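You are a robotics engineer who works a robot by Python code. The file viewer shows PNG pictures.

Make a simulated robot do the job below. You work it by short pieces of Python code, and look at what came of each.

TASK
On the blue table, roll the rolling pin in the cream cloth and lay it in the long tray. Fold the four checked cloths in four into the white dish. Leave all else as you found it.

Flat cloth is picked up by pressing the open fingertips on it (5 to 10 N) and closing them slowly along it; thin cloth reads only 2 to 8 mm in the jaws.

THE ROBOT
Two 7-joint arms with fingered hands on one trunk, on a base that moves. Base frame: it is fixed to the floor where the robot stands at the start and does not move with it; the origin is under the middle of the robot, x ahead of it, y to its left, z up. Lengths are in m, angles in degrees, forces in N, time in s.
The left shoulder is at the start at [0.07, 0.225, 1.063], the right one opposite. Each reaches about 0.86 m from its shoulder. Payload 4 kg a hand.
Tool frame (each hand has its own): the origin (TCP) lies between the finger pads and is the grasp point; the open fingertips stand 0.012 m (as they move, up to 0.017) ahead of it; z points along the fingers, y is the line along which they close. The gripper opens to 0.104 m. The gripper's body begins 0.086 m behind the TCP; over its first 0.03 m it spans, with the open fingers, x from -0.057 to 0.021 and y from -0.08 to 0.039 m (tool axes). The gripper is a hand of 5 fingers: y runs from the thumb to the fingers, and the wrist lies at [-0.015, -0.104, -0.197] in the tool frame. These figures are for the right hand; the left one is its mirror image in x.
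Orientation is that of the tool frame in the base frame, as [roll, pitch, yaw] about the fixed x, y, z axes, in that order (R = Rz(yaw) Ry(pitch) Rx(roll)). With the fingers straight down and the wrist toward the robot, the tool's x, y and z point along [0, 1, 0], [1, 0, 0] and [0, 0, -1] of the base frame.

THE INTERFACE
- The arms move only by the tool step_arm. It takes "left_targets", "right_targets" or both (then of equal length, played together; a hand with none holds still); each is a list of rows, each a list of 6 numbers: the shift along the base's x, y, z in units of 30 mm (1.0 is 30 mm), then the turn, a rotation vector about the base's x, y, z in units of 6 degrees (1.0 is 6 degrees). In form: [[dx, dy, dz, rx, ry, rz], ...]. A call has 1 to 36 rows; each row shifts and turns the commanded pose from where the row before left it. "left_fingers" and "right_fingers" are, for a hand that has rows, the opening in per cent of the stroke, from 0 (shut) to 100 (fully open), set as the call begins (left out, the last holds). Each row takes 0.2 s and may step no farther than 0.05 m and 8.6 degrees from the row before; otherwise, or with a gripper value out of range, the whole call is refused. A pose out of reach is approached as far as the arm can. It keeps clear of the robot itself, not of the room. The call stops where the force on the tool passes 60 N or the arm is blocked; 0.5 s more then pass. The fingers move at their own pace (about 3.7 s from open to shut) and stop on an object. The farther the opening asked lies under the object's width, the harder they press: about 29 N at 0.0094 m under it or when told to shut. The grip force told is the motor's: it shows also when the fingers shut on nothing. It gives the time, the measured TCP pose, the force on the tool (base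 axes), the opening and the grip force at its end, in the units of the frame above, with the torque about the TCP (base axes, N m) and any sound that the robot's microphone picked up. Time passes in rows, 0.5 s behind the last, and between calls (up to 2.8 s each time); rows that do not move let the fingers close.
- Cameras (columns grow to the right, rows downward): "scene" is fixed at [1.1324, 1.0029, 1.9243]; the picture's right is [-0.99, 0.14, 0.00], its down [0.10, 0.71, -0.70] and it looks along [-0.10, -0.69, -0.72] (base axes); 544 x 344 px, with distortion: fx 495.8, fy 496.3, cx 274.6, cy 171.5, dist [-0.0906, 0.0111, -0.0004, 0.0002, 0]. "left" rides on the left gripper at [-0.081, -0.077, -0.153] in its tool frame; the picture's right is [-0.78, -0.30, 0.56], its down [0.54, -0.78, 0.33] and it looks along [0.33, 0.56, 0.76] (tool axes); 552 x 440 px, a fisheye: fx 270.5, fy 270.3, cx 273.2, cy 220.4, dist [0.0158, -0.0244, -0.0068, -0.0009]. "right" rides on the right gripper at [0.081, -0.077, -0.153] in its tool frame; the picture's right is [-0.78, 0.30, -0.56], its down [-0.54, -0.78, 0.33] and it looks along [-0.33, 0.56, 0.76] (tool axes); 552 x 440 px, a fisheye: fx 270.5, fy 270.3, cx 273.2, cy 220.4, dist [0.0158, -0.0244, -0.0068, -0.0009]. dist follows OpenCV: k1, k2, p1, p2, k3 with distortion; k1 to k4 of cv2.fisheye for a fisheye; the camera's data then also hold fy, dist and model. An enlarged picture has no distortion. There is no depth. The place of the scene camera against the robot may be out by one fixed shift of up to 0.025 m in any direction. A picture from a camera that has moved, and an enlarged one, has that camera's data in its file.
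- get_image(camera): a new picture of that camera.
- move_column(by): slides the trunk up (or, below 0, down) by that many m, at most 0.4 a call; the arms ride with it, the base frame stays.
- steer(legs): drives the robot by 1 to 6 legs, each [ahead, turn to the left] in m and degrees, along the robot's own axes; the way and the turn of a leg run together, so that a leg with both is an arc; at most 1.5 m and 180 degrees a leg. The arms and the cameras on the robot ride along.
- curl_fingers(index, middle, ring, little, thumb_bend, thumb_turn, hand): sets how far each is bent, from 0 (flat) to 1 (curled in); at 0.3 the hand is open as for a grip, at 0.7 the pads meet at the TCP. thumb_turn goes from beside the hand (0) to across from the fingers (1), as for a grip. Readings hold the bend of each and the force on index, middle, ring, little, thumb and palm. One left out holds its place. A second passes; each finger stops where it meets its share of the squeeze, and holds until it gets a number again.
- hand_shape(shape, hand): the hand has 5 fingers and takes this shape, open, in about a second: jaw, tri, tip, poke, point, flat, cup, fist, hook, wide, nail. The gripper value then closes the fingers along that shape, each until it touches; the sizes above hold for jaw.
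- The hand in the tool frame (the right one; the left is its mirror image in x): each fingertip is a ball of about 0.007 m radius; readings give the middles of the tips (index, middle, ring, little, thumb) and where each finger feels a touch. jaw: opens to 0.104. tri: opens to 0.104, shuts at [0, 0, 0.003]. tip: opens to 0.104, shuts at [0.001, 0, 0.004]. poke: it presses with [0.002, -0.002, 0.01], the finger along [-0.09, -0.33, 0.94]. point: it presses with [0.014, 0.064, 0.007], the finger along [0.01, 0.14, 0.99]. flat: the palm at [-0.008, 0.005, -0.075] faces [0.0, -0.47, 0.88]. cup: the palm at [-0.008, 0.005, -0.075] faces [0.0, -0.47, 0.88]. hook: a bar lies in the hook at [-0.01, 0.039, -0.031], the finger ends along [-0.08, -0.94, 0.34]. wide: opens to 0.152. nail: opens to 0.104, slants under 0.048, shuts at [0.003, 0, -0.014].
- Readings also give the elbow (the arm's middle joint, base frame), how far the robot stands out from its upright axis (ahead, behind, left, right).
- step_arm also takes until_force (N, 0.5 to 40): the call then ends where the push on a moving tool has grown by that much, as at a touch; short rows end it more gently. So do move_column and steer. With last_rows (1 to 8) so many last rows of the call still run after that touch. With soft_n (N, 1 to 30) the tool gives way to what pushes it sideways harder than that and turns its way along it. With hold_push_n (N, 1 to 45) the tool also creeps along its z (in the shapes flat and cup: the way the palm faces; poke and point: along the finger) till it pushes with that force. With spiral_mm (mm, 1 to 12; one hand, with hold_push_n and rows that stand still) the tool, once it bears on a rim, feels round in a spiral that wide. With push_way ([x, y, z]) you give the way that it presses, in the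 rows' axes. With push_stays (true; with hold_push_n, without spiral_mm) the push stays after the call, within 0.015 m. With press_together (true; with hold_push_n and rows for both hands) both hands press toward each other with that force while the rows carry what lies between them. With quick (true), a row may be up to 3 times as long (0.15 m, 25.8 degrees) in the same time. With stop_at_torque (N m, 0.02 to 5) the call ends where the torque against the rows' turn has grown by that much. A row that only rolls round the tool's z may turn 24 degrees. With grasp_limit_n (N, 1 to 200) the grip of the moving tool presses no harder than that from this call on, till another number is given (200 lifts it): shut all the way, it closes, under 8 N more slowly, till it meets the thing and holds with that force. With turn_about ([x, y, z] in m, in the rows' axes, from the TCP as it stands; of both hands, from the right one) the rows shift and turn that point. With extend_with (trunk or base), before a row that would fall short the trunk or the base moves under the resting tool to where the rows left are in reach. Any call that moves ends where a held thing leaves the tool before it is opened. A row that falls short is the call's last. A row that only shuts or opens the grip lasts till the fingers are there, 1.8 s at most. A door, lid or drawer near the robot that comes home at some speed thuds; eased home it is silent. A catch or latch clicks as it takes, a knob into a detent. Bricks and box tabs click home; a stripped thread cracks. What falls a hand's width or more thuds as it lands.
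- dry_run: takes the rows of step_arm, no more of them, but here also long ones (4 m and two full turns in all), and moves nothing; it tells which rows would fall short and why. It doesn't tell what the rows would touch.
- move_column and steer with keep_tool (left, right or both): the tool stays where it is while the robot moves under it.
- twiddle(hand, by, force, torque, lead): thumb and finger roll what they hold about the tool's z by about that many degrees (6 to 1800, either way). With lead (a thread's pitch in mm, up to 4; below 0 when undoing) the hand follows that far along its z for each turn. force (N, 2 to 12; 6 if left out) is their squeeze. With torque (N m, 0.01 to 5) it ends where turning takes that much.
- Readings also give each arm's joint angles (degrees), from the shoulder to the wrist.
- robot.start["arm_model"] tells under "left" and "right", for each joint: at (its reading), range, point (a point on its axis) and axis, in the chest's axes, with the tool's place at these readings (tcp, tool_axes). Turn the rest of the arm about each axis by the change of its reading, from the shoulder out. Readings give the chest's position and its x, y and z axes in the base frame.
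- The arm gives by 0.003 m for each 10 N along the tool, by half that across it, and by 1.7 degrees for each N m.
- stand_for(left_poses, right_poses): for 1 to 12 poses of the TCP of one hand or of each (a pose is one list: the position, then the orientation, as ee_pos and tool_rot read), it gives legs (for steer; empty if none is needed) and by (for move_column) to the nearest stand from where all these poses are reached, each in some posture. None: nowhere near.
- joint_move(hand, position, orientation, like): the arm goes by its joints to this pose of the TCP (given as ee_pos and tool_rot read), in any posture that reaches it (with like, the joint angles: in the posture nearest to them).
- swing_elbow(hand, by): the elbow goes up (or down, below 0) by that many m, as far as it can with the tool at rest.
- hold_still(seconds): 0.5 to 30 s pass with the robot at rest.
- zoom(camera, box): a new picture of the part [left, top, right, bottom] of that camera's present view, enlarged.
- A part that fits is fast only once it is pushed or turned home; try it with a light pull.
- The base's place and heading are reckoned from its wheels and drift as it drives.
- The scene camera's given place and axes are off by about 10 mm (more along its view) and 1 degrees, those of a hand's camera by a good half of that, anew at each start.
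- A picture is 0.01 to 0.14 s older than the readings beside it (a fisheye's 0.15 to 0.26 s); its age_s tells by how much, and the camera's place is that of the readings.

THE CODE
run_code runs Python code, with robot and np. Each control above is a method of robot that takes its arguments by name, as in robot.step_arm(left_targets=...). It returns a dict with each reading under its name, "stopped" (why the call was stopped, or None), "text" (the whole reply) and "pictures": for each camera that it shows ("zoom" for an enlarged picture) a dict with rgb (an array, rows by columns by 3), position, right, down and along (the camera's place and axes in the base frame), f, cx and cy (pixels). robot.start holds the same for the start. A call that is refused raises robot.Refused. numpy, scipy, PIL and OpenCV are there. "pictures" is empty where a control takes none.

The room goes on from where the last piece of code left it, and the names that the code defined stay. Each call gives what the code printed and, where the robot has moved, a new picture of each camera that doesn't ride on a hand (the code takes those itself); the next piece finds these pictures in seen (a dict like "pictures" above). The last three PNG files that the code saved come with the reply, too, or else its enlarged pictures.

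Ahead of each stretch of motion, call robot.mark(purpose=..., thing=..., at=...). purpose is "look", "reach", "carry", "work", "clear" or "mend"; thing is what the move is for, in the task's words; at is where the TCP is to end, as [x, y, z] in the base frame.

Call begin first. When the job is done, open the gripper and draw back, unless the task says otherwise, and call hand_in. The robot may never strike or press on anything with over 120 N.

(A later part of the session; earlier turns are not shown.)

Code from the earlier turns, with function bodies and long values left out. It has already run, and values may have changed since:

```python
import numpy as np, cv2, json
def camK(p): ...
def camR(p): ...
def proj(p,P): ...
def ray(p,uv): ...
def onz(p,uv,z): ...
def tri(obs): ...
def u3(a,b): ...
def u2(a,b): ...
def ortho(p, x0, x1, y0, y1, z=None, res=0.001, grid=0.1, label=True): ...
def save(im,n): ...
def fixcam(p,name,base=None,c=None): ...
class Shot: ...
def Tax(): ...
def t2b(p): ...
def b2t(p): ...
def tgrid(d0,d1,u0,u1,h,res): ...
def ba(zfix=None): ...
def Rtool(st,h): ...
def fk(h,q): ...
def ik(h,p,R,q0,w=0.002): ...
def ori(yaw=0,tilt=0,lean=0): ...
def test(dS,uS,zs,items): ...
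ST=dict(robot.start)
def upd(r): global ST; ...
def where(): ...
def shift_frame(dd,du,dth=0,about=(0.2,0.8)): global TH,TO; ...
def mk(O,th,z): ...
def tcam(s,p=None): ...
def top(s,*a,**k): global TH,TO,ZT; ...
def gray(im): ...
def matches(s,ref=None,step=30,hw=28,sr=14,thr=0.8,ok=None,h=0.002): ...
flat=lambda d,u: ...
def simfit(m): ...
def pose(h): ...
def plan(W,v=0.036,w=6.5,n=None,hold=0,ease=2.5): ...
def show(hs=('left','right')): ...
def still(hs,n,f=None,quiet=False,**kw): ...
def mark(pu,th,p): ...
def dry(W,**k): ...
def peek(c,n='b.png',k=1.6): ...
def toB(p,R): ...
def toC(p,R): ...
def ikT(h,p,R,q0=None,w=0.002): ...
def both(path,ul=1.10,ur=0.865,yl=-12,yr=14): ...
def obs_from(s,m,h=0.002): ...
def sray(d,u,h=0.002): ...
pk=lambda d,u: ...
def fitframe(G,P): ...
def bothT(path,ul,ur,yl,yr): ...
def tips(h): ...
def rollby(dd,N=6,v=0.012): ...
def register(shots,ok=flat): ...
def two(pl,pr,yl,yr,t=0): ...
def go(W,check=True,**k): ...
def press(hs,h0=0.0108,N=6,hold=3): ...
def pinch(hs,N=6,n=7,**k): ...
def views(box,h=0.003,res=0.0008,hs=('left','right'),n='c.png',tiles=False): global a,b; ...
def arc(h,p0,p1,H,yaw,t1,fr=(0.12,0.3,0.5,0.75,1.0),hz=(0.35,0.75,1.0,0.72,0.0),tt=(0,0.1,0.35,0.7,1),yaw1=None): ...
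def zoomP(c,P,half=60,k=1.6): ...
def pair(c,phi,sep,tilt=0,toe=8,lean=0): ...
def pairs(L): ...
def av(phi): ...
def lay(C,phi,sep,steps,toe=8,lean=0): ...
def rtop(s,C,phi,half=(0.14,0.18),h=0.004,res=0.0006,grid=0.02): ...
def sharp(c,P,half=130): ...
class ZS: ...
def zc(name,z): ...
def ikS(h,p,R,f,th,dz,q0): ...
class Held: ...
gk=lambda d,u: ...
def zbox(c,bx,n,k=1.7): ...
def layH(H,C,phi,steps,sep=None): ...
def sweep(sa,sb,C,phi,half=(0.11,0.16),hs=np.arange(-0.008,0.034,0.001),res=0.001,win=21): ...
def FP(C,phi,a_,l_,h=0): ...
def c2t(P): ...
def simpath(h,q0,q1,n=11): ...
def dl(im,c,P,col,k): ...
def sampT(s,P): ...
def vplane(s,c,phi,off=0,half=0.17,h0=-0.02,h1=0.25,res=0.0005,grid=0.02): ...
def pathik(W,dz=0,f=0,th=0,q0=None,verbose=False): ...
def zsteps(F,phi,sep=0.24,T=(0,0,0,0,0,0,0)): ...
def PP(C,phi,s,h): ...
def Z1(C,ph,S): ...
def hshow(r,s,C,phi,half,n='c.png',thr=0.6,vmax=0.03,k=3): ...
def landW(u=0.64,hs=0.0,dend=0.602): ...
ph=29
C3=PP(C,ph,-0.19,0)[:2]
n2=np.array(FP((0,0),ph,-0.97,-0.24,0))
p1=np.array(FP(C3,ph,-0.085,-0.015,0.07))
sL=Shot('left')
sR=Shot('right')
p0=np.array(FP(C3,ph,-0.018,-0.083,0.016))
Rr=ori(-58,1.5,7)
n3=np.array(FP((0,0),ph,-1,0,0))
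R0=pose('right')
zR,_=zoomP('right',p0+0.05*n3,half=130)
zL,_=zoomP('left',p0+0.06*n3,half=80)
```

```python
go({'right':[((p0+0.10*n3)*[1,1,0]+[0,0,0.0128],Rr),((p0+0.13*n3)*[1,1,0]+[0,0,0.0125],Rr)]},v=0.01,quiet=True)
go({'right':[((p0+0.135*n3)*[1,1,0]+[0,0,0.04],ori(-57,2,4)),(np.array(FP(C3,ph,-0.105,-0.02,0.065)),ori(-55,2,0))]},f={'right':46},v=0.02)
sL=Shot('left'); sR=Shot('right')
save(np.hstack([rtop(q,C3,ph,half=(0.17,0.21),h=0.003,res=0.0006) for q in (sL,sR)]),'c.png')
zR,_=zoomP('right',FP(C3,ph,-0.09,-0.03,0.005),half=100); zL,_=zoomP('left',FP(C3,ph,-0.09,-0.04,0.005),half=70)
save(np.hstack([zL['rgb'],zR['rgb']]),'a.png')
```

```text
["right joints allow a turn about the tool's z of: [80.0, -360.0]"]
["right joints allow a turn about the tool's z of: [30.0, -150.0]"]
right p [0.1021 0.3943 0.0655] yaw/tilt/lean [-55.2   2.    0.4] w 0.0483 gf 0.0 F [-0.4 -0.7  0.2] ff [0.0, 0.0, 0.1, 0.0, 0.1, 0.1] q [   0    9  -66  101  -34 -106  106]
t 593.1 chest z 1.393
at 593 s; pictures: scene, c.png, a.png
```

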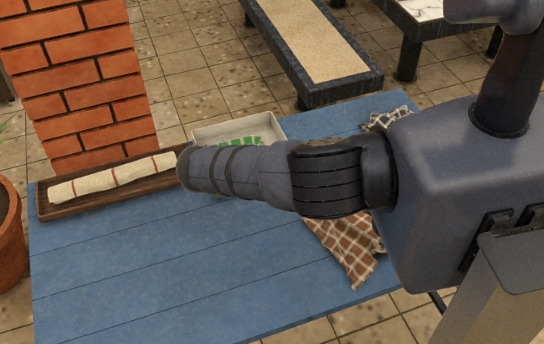

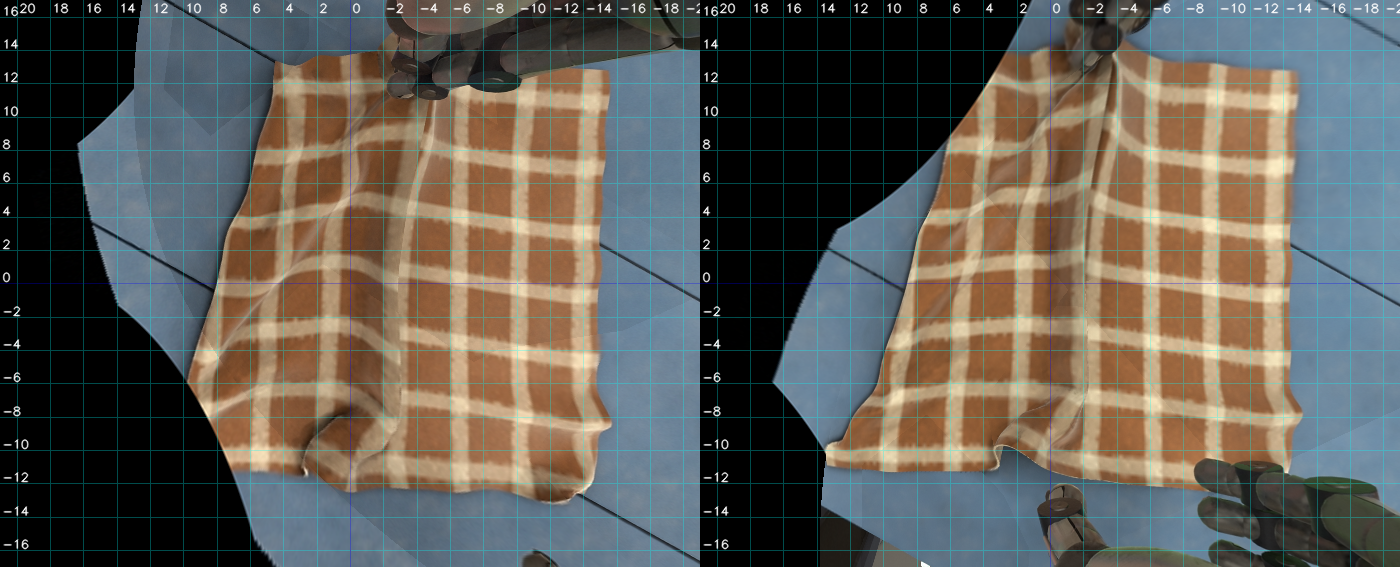

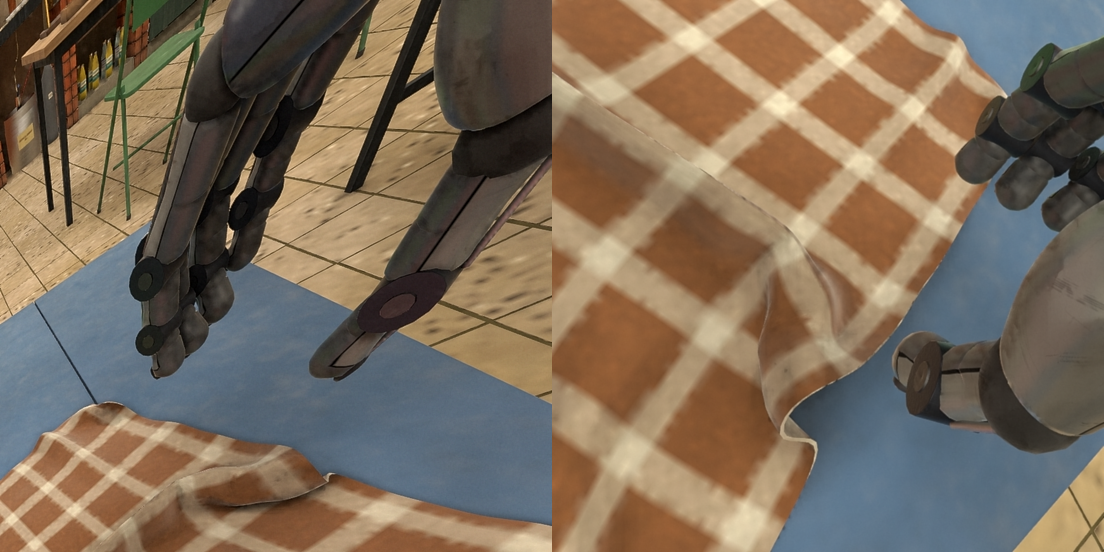

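```python
pr=np.array(FP(C3,ph,-0.094,-0.010,0.016)); Rr=ori(-60,2,1)
mark('reach','brown checked cloth',pr)
go({'right':[(pr+[0,0,0.03],Rr),(pr,Rr)]},f={'right':63},v=0.012,quiet=True)
press(['right'],h0=0.0105,N=7)
zR,_=zoomP('right',pr,half=90)
pinch(['right'],N=7,n=13)
zR,_=zoomP('right',pr,half=90); zL,_=zoomP('left',pr,half=80)
```

```text
["right joints allow a turn about the tool's z of: [30.0, -160.0]"]
["right joints allow a turn about the tool's z of: [20.0, -160.0]"]
right p [0.1063 0.4089 0.0116] yaw/tilt/lean [-59.8   1.5   0.7] w 0.0655 gf 0.2 F [-1.  -2.5  7.4] ff [0.0, 0.1, 0.0, 0.0, 0.1, 0.0] q [ -1   3 -64  86 -34 -99 114]
t 596.5 chest z 1.393
["right joints allow a turn about the tool's z of: [20.0, -160.0]"]
right p [0.1059 0.4092 0.0111] yaw/tilt/lean [-59.8   2.    0.8] w 0.0 gf 29.3 F [-0.2 -0.9  7.2] ff [0.0, 0.0, 0.0, 0.0, 0.1, 0.0] q [ -1   3 -64  86 -35 -99 114]
t 602.2 chest z 1.3929
right [[0.006, -0.0001, 0.0028], [-0.0107, -0.0004, 0.0028], [-0.0271, 0.0, -0.0002], [0.0002, -0.0128, 0.0032]]
at 602 s; pictures: scene, 1997_zoom.png, 2000_zoom.png, 2002_zoom.png
```

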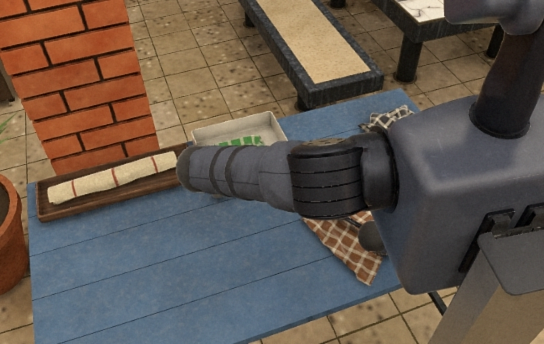

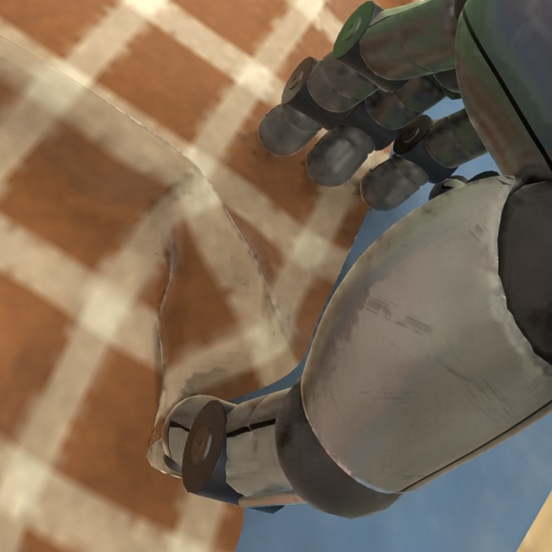

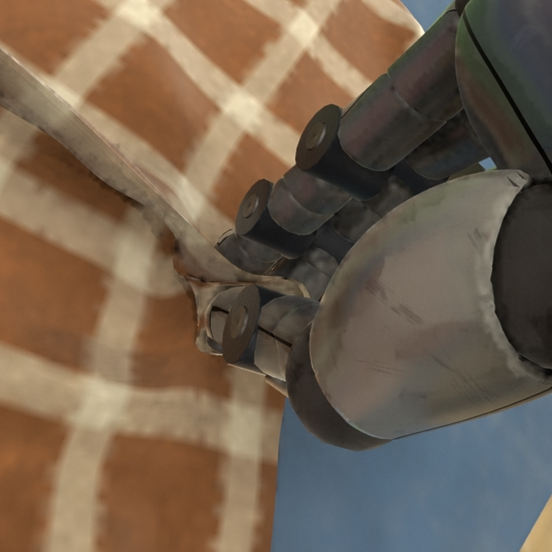

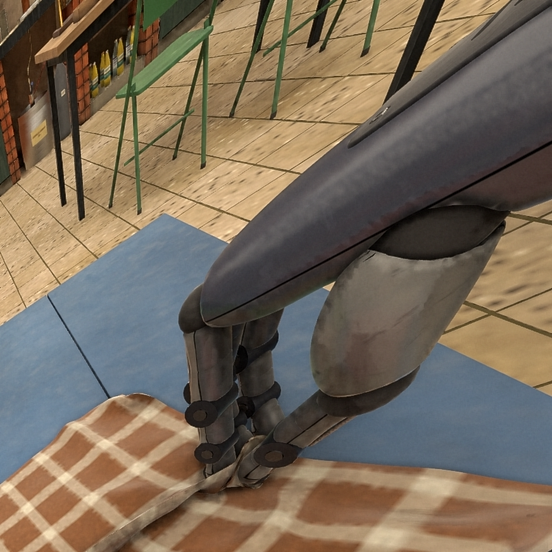

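```python
H=Held(); print(H.c,H.phi,H.sep); sp=H.sep-0.003
L0,R0=pose('left'),pose('right')
C=(0.335,0.42); ph=-40
Wa={'left':[(L0[0]+[0,0,0.02],L0[1])],'right':[(R0[0]+[0.002,0.001,0.04],R0[1])]}
Wb=H.at([((0.215,0.455,0.13),-54,2,sp),((0.26,0.445,0.195),-46,2,sp),((*C,0.215),ph,0,sp)])
W={h:Wa[h]+Wb[h] for h in Wa}
print(pathik(W))
mark('work','brown checked cloth',(*C,0.215))
go(W,v=0.022)
peek('left','a.png'); peek('right','b.png')
zS,_=zoomP('scene',(*C,0.12),half=70)
```

```text
[0.1995 0.4576 0.0233] -62.63353847708416 0.2107921250900991
{'left': (np.float64(42.0), 0.0), 'right': (np.float64(16.0), 0.0)}
["left joints allow a turn about the tool's z of: [0.0, -200.0]", "right joints allow a turn about the tool's z of: [20.0, -270.0]"]
left p [0.4025 0.4992 0.215 ] yaw/tilt/lean [-51.3   2.2  -5.9] w 0.0 gf 29.1 F [-0.1  0.6  0.1] ff [0.0, 0.1, 0.0, 0.0, 0.0, 0.0] q [ 72  42 -97  91  72 -32  14]
right p [0.2688 0.3393 0.2121] yaw/tilt/lean [-37.2   2.    0.7] w 0.0 gf 28.9 F [-0.1 -0.1 -0.7] ff [0.0, 0.0, 0.0, 0.1, 0.0, 0.0] q [  22   11  -51  111  -15 -106   72]
t 606.1 chest z 1.3934
at 607 s; pictures: scene, a.png, b.png
```

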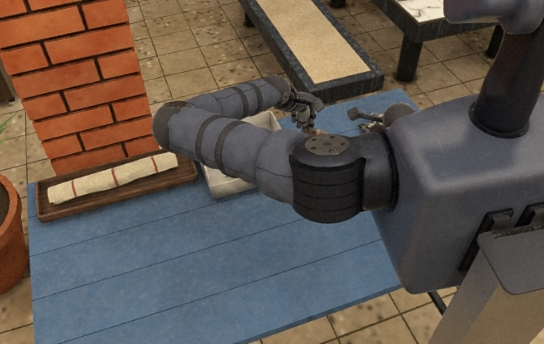

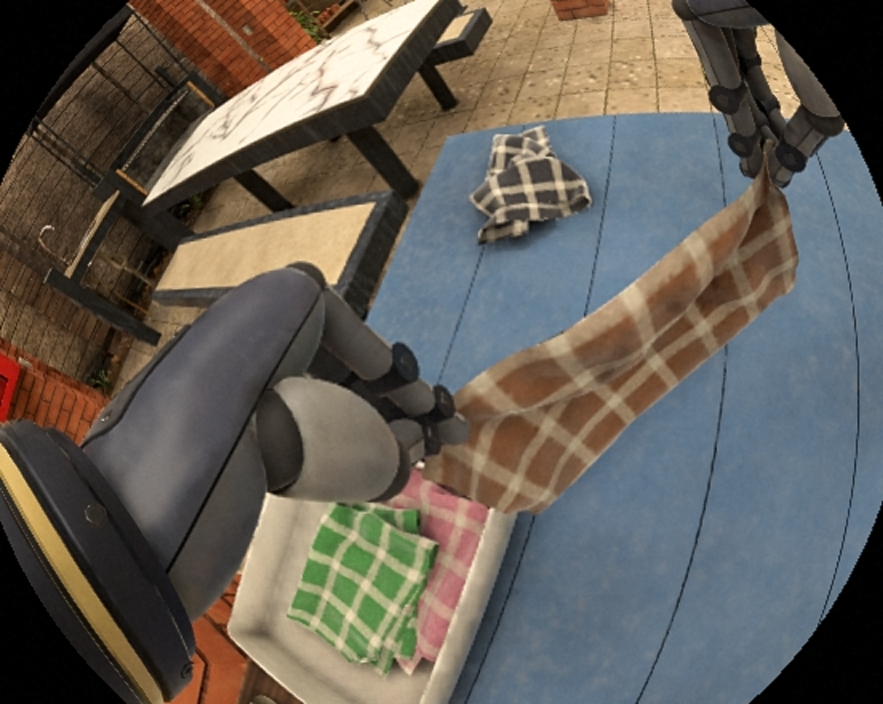

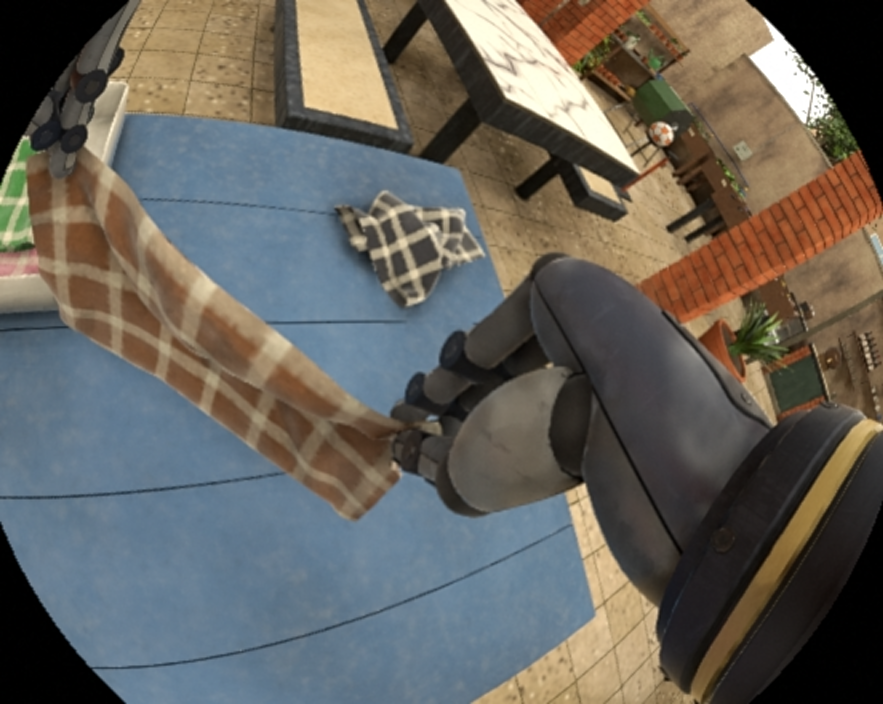

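```python
sL=Shot('left'); sR=Shot('right'); cL,cR=tcam(sL),tcam(sR)
for nm,a,b in [('left corner',(538,512),(66,322)),('right corner',(793,288),(354,521))]:
    P=tri([(cL,np.array(a)/1.6),(cR,np.array(b)/1.6)]); print(nm,P,np.round([(P[0][:2]-C)@av(ph)[:2],(P[0][:2]-C)@av(ph+90)[:2]],3))
save(np.hstack([vplane(q,C,ph,off=-0.02,half=0.16,h0=0.0,h1=0.24) for q in (sL,sR)]),'c.png')
zL=zbox('left',[250,90,510,330],'a.png',k=1.7)
```

```text
left corner (array([0.4066, 0.5185, 0.0326]), [0.0019, 0.0019]) [-0.008  0.122]
right corner (array([0.227 , 0.3171, 0.0628]), [0.0013, 0.0013]) [-0.017 -0.148]
at 608 s; pictures: c.png, a.png
```

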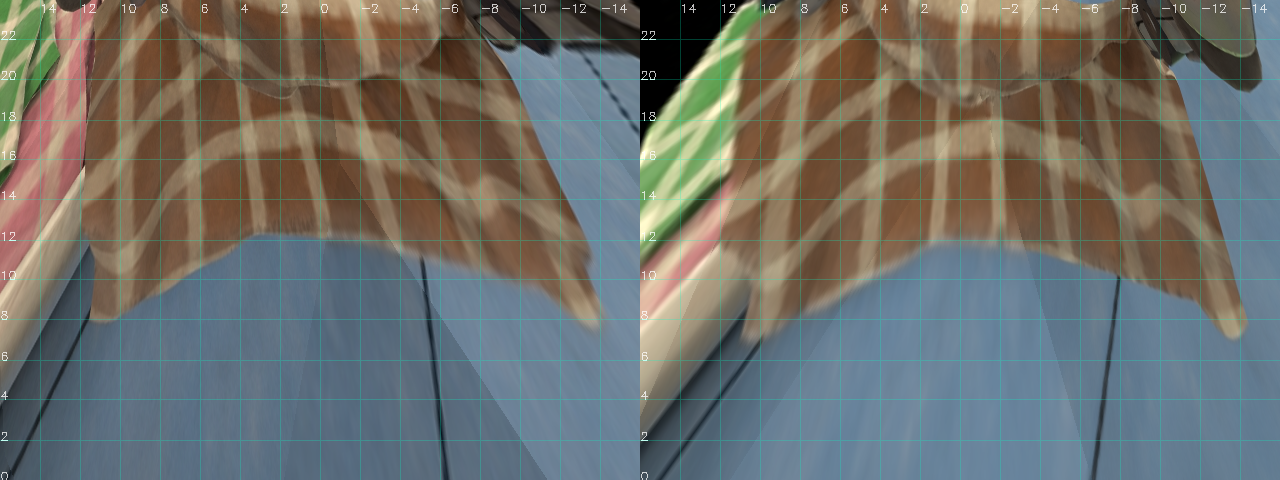

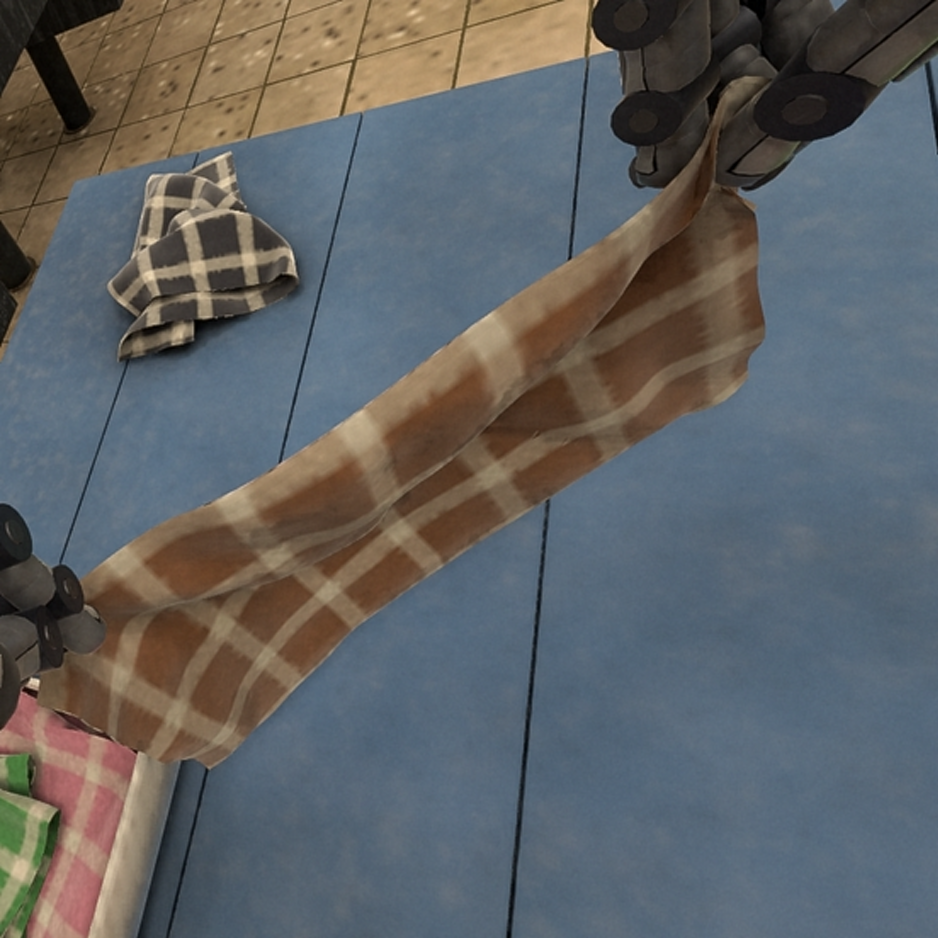

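```python
S=[(0.0,0.188,0),(-0.045,0.16,0),(-0.10,0.14,1),(-0.155,0.102,2),(-0.205,0.056,2),(-0.243,0.022,2)]
W=H.at([(PP(C,ph,s,h),ph,t,sp) for s,h,t in S])
mark('work','brown checked cloth',PP(C,ph,-0.243,0.022))
go(W,v=0.022)
sL=Shot('left'); sR=Shot('right')
C3=PP(C,ph,-0.175,0)[:2]
save(np.hstack([rtop(q,C3,ph,half=(0.15,0.19),h=0.003,res=0.0006) for q in (sL,sR)]),'c.png')
peek('right','b.png'); peek('left','a.png')
```

```text
["left joints allow a turn about the tool's z of: [0.0, -150.0]", "right joints allow a turn about the tool's z of: [10.0, -140.0]"]
left p [0.2154 0.6562 0.0218] yaw/tilt/lean [-51.7   3.8  -5.6] w 0.0 gf 28.7 F [ 1.6 -1.4  1.5] ff [0.0, 0.0, 0.1, 0.0, 0.0, 0.0] q [ 26  60 -84  96  28  -6  28]
right p [0.0818 0.4969 0.022 ] yaw/tilt/lean [-37.2   3.8   0.5] w 0.0 gf 29.0 F [-1.1 -0.6 -0.6] ff [0.0, 0.0, 0.0, 0.0, 0.0, 0.0] q [  0  -1 -77  84 -40 -94 105]
t 611.5 chest z 1.3933
at 612 s; pictures: scene, c.png, b.png, a.png
```

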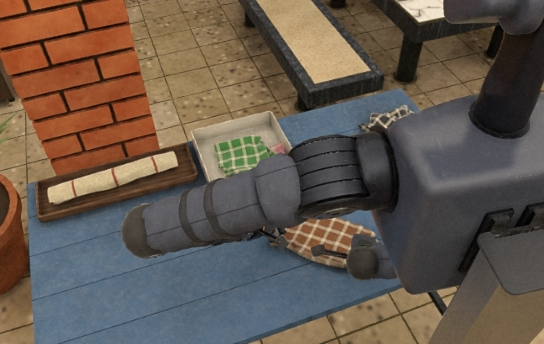

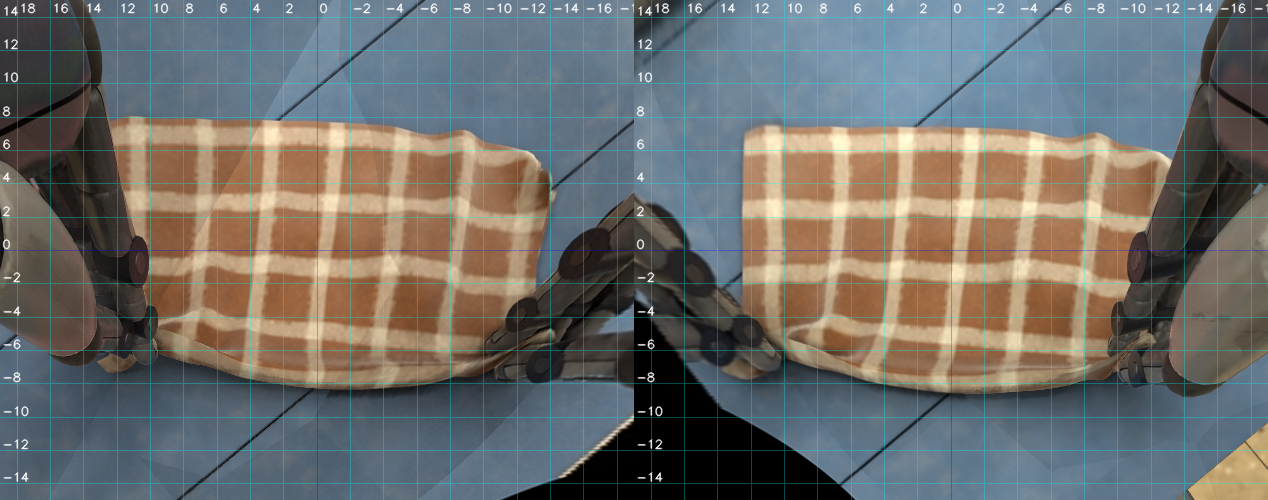

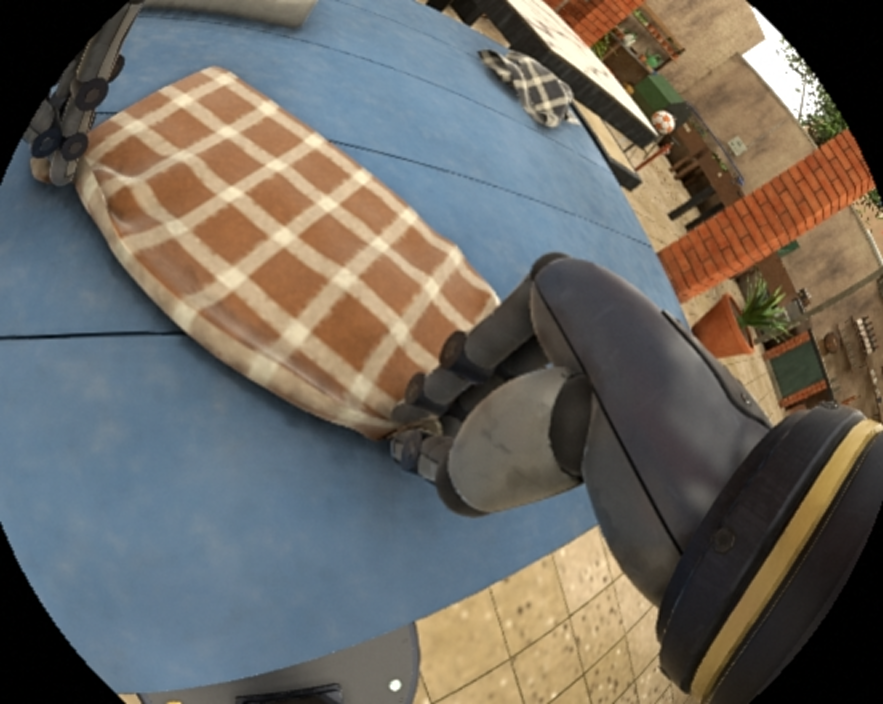

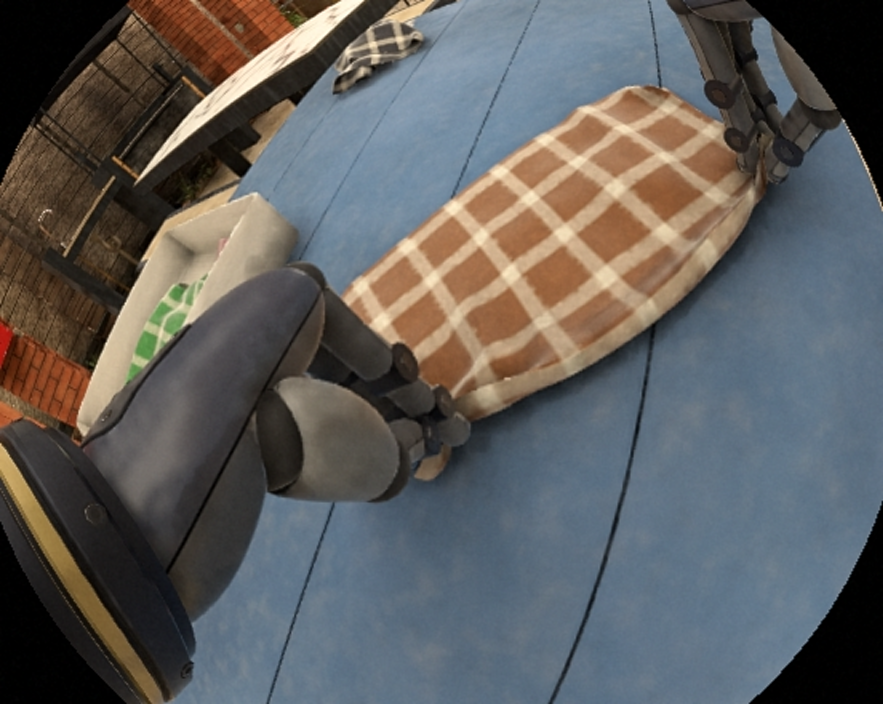

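```python
r=sweep(sL,sR,C3,ph,half=(0.12,0.17)); hshow(r,sL,C3,ph,(0.12,0.17),vmax=0.02)
hm,sc=r
for a_ in (7,6,5,4,3,2,1,0,-1,-2,-3,-4,-5):
    print('%3d'%a_,' '.join([('%3d'%int(round(hm[120-a_*10,170-l*10]*1000)) if sc[120-a_*10,170-l*10]>0.7 else '  -') for l in range(11,-13,-1)]))
zS,_=zoomP('scene',(*C3,0),half=55)
```

```text
7  -1   -   -   -   -   -  18   -   1   -   -   -   1   0  14  16   2  13   5   3   5   5   4   -
  6   0   0  -7   -   0   -  -7   -   2   1  -5  -1   2   1  -4   4   3   2   2   5   5   5   2   6
  5   0   1   1   0   0   0   0   1   1   2   1   1   2   1   1   2   2   2   0   6   6   5   3   7
  4   0   3   6   5   0   -   -   3   2   3   6   3   2   2   5   3   2   3   6   6   6   6   5   7
  3   0   3   -   -   0   -   -   -   1   -   -   2   2   2   -   3   3   6   9   7   7   6   7   -
  2   2   -   -   -   1   0   -   -   1   1  -5   2   2   1  -4   4   4   4   9   7   7   8   -   -
  1   -   -   -   0   1   2   2   1   2   2   2   2   2   2   3   5   6   5   5   7   6  13   -   -
  0   -   -   -   -   1   -   8   1   2   4   6   2   2   4   6   6   7   9   8   6   5  22   -   -
 -1   -   -   -   -   1   -   -   1   1   -   -   0   0   -   6   5   6  13   8   6   5  26   -   -
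 -2   -   -   -   -   3   2  -1   0   0  -2   0   0   0  -2   3   5   5  14   8   6   5   -   -   -
 -3   -   -   -   -   5   6   2   0   1   1   1   1   1   1   3   3   4   2   4   4   9   -   -   -
 -4   -   -   -   -   -   -   -   1   2   5   1   1   2   5   3   3   3   4   3   3   -   -   -   -
 -5   -   -   -   -   -   -   -   -   -   -   3   2   2   7   3   2   3   6   3   3  32   -   -   -
at 612 s; pictures: c.png
```

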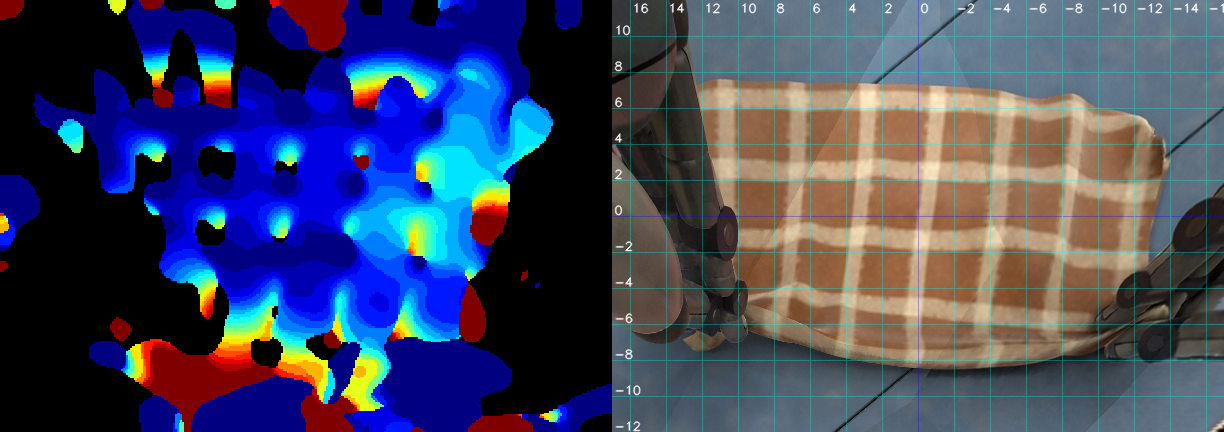

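```python
mark('clear','brown checked cloth',PP(C,ph,-0.245,0.06))
go(H.at([(PP(C,ph,-0.247,0.016),ph,2,sp)]),v=0.008,n=1,quiet=True)
still(['left','right'],6,f={'left':36,'right':36},quiet=True)
L0,R0=pose('left'),pose('right')
c2=FP(C3,ph,-0.012,-0.003,0.07)
(plp,Rl),(prp,Rr)=pair(c2,ph+90,0.112,2,15,9)
W={'left':[(L0[0]+[-0.002,0.001,0.045],L0[1]),(np.array([0.19,0.64,0.10]),ori(-10,3,-7)),(plp,Rl)],
   'right':[(R0[0]+[-0.002,0.001,0.045],R0[1]),(np.array([0.16,0.46,0.10]),ori(15,3,5)),(prp,Rr)]}
print(plp,prp,pathik(W)); r=dry(W)
if 'every row' in r['text']:
    mark('reach','brown checked cloth',c2)
    go(W,f={'left':52,'right':52},v=0.03)
    sL=Shot('left'); sR=Shot('right')
    save(np.hstack([rtop(q,C3,ph,half=(0.15,0.19),h=0.003,res=0.0006) for q in (sL,sR)]),'c.png')
    peek('right','b.png'); peek('left','a.png')
```

```text
["left joints allow a turn about the tool's z of: [270.0, -140.0]", "right joints allow a turn about the tool's z of: [10.0, -140.0]"]
["left joints allow a turn about the tool's z of: [270.0, -140.0]", "right joints allow a turn about the tool's z of: [10.0, -140.0]"]
[0.1469 0.5739 0.07  ] [0.2327 0.5019 0.07  ] {'left': (np.float64(21.0), 0.0), 'right': (np.float64(17.0), 0.0)}
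every row is in reach
["left joints allow a turn about the tool's z of: [150.0, -50.0]", "right joints allow a turn about the tool's z of: [0.0, 0.0]"]
left p [0.1474 0.5731 0.0693] yaw/tilt/lean [35.2  2.2 -8.9] w 0.0524 gf 0.1 F [ 1.4 -0.3  0.8] ff [0.1, 0.1, 0.0, 0.1, 0.1, 0.1] q [-22  16 -39 115 -41 -79  94]
right p [0.2332 0.5015 0.0703] yaw/tilt/lean [64.9  1.9  9.2] w 0.0526 gf 0.1 F [-0.1 -0.8 -0.5] ff [0.0, 0.0, 0.0, 0.1, 0.1, 0.1] q [  59   14 -110   79   76  -21   -4]
t 618.9 chest z 1.3941
at 619 s; pictures: scene, c.png, b.png, a.png
```

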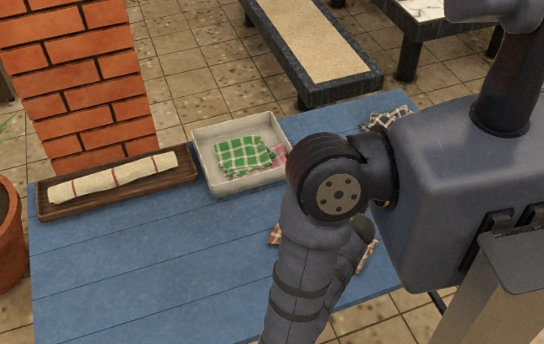

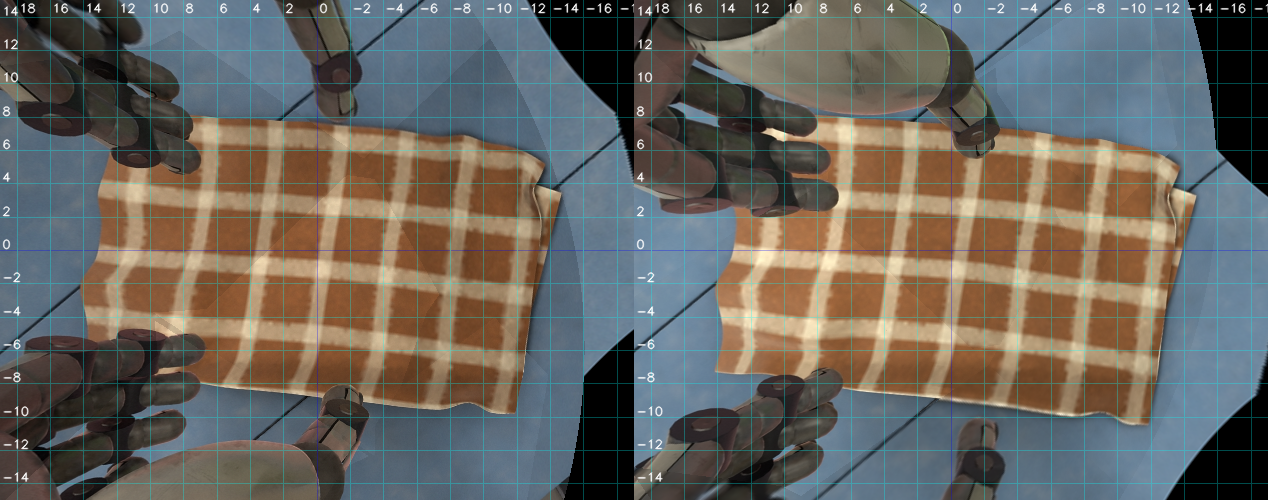

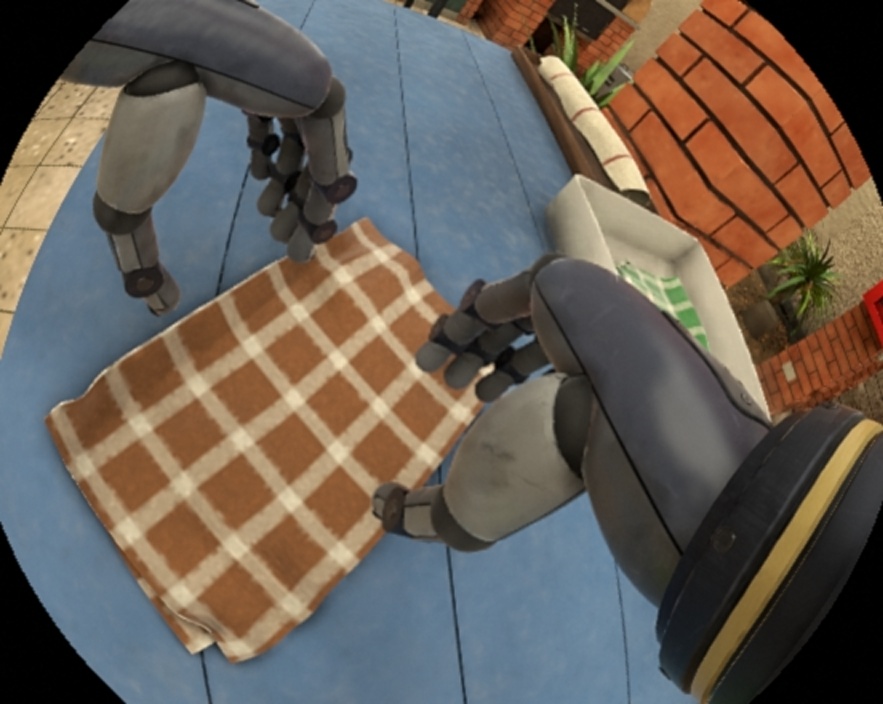

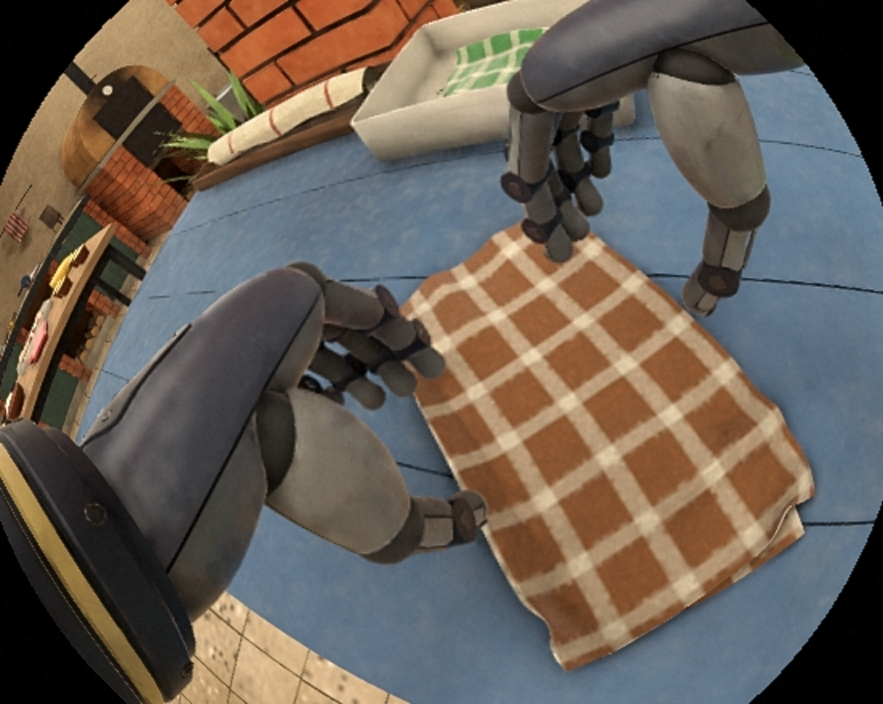

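```python
c2=FP(C3,ph,-0.015,0.001,0.018)
mark('reach','brown checked cloth',c2)
go(pairs([(c2,43,0.099,2,15,9)]),f={'left':55,'right':55},v=0.014,quiet=True)
press(['left','right'],h0=0.012,N=7)
pinch(['left','right'],N=7,n=12)
H=Held(); print(H.c,H.phi,H.sep); sp=H.sep
zL,_=zoomP('left',c2,half=110); zR,_=zoomP('right',c2,half=110)
```

```text
["left joints allow a turn about the tool's z of: [350.0, -60.0]", "right joints allow a turn about the tool's z of: [90.0, 0.0]"]
["left joints allow a turn about the tool's z of: [350.0, -60.0]", "right joints allow a turn about the tool's z of: [90.0, 0.0]"]
left p [0.1565 0.579  0.0134] yaw/tilt/lean [28.1  1.7 -9.1] w 0.0578 gf 0.1 F [ 0.4 -0.9  8.4] ff [0.0, 0.0, 0.0, 0.0, 0.0, 0.1] q [-19  20 -40 104 -38 -67  96]
right p [0.224  0.5073 0.0123] yaw/tilt/lean [58.3  2.   9. ] w 0.0587 gf 0.1 F [-0.3 -1.9  7.2] ff [0.0, 0.0, 0.0, 0.0, 0.0, 0.0] q [  50   11 -107   71   62  -18    6]
t 622.1 chest z 1.3933
["left joints allow a turn about the tool's z of: [350.0, -60.0]", "right joints allow a turn about the tool's z of: [90.0, 0.0]"]
left p [0.157  0.578  0.0135] yaw/tilt/lean [28.2  2.  -9.3] w 0.0 gf 29.2 F [ 1.5 -3.   9.6] ff [0.1, 0.0, 0.0, 0.0, 0.1, 0.1] q [-19  20 -40 104 -38 -67  97]
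right p [0.222  0.5094 0.0116] yaw/tilt/lean [58.3  2.4  9.2] w 0.0 gf 28.5 F [-0.5  0.3  6.7] ff [0.1, 0.0, 0.0, 0.0, 0.1, 0.1] q [  50   11 -107   71   62  -17    6]
t 627.1 chest z 1.3933
left [[-0.0059, 0.0039, 0.0046], [0.0093, 0.0021, 0.0038], [0.0263, -0.0028, -0.0018], [-0.0005, -0.0116, 0.0036]]
right [[0.0058, 0.0036, 0.0038], [-0.0112, 0.006, 0.002], [-0.0264, -0.0017, -0.0016], [0.0008, -0.0108, 0.0024]]
[0.1895 0.5437 0.0125] 43.45103989443447 0.09448978780799545
at 627 s; pictures: scene, 2135_zoom.png, 2137_zoom.png
```

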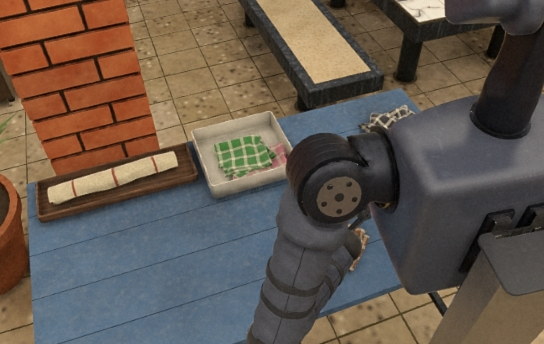

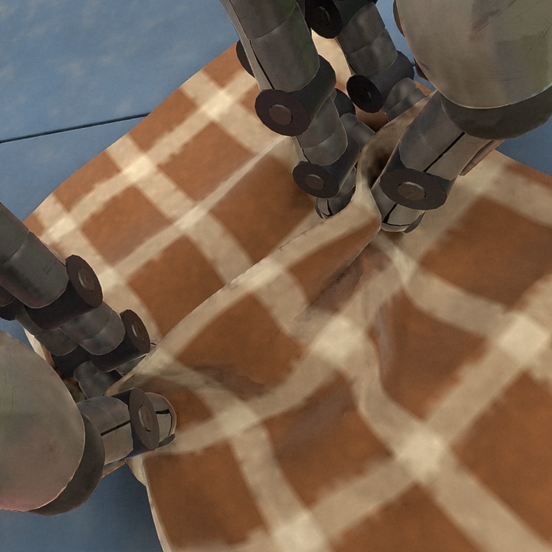

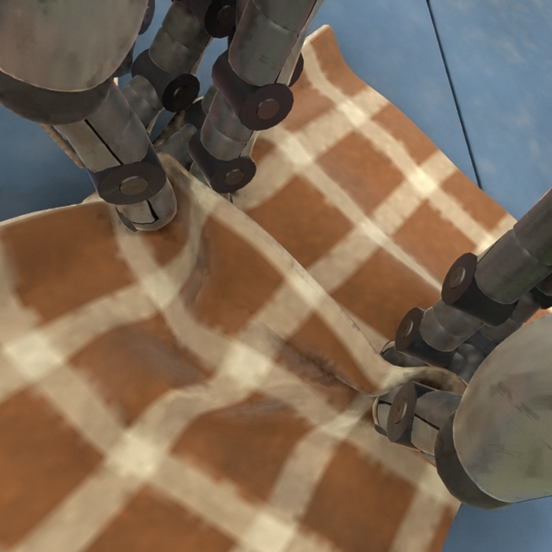

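```python
c=H.c; sp=0.096
mark('carry','brown checked cloth',(0.6,0.645,0.05))
go(H.at([((c[0],c[1],0.04),H.phi,0,sp),((c[0]+0.005,c[1]-0.002,0.09),H.phi-4,0,sp)]),v=0.016)
zL,_=zoomP('left',(c[0],c[1],0.02),half=140); zR,_=zoomP('right',(c[0],c[1],0.02),half=140)
```

```text
["left joints allow a turn about the tool's z of: [130.0, -60.0]", "right joints allow a turn about the tool's z of: [100.0, -10.0]"]
left p [0.1637 0.5789 0.086 ] yaw/tilt/lean [24.3  1.9 -9.1] w 0.0 gf 29.3 F [ 3.1 -3.   0. ] ff [0.0, 0.1, 0.0, 0.0, 0.0, 0.0] q [-20  24 -39 120 -33 -75  86]
right p [0.2246 0.5036 0.0857] yaw/tilt/lean [54.2  2.1  9.5] w 0.0 gf 29.4 F [-1.6  2.9 -1.3] ff [0.0, 0.1, 0.0, 0.0, 0.1, 0.0] q [ 50  19 -98  88  48 -31  20]
t 629.2 chest z 1.3931
at 629 s; pictures: scene, 2142_zoom.png, 2144_zoom.png
```

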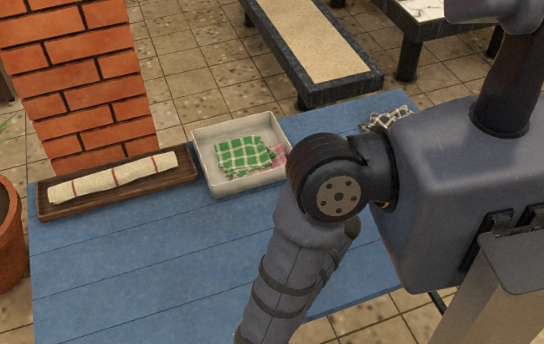

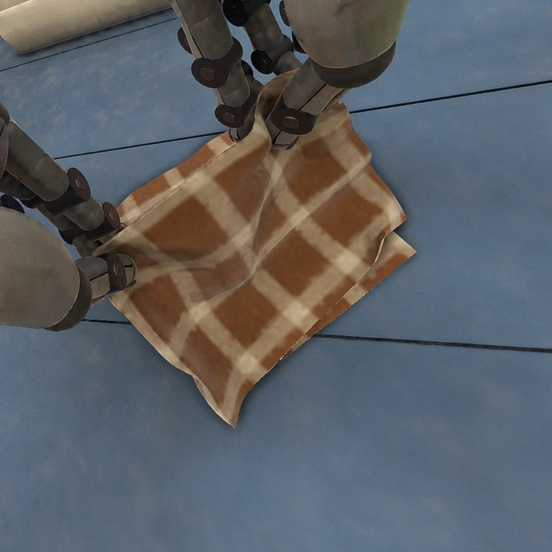

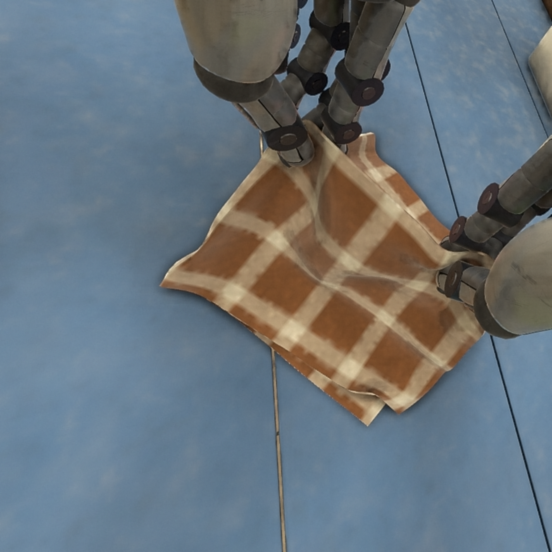

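```python
sp=0.094
W=H.at([((0.225,0.53,0.135),22,0,sp),((0.285,0.50,0.165),2,2,sp),((0.375,0.472,0.17),-18,5,sp)])
go(W,v=0.028,w=7)
x=upd(robot.steer(legs=[[0,18]])); print(x['stopped'],where())
x=upd(robot.move_column(by=-0.27,keep_tool='both')); show()
print(b2t(ST['left_elbow']),b2t(ST['right_elbow']))
sL=Shot('left'); sR=Shot('right'); sS=sharp('scene',(0.5,0.64,0.03),60)
save(np.hstack([top(q,0.38,0.70,0.47,0.81,h=0.06,res=0.0006,grid=0.02) for q in (sL,sR,sS)]),'c.png')
zS,_=zoomP('scene',(0.40,0.64,0.09),half=60)
```

```text
["left joints allow a turn about the tool's z of: [170.0, -120.0]", "right joints allow a turn about the tool's z of: [80.0, -60.0]"]
left p [0.3889 0.5171 0.1701] yaw/tilt/lean [-33.7   6.8  -7.8] w 0.0 gf 29.5 F [-0.6 -0.7 -0.4] ff [0.0, 0.0, 0.0, 0.0, 0.0, 0.0] q [ 29  37 -48  97  38 -47  22]
right p [0.3622 0.4258 0.1694] yaw/tilt/lean [-3.2  7.   7.6] w 0.0 gf 29.3 F [-0.9  1.2 -2.1] ff [0.0, 0.0, 0.1, 0.0, 0.0, 0.0] q [ 41  16 -72  92   6 -66  71]
t 632.2 chest z 1.3926
None (np.float64(-0.18073125360284736), np.float64(0.4827574028077899), np.float64(8.896245765583217))
left p [0.3494 0.6944 0.1715] yaw/tilt/lean [-15.3   6.9  -7.9] w 0.0 gf 29.1 F [ 0.7 -1.6 -0.3] ff [0.0, 0.0, 0.1, 0.0, 0.0, 0.0] q [ 55  39 -38 113  57 -82  30]
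right p [0.3525 0.5993 0.1705] yaw/tilt/lean [15.2  7.1  7.6] w 0.0 gf 29.4 F [-0.2  1.7 -0.1] ff [0.1, 0.0, 0.0, 0.1, 0.0, 0.0] q [ 64  13 -56 108  30 -99  63]
t 638.5 chest z 1.1231
[0.0459 0.9465 0.184 ] [0.2288 0.2597 0.191 ]
at 639 s; pictures: scene, c.png
```

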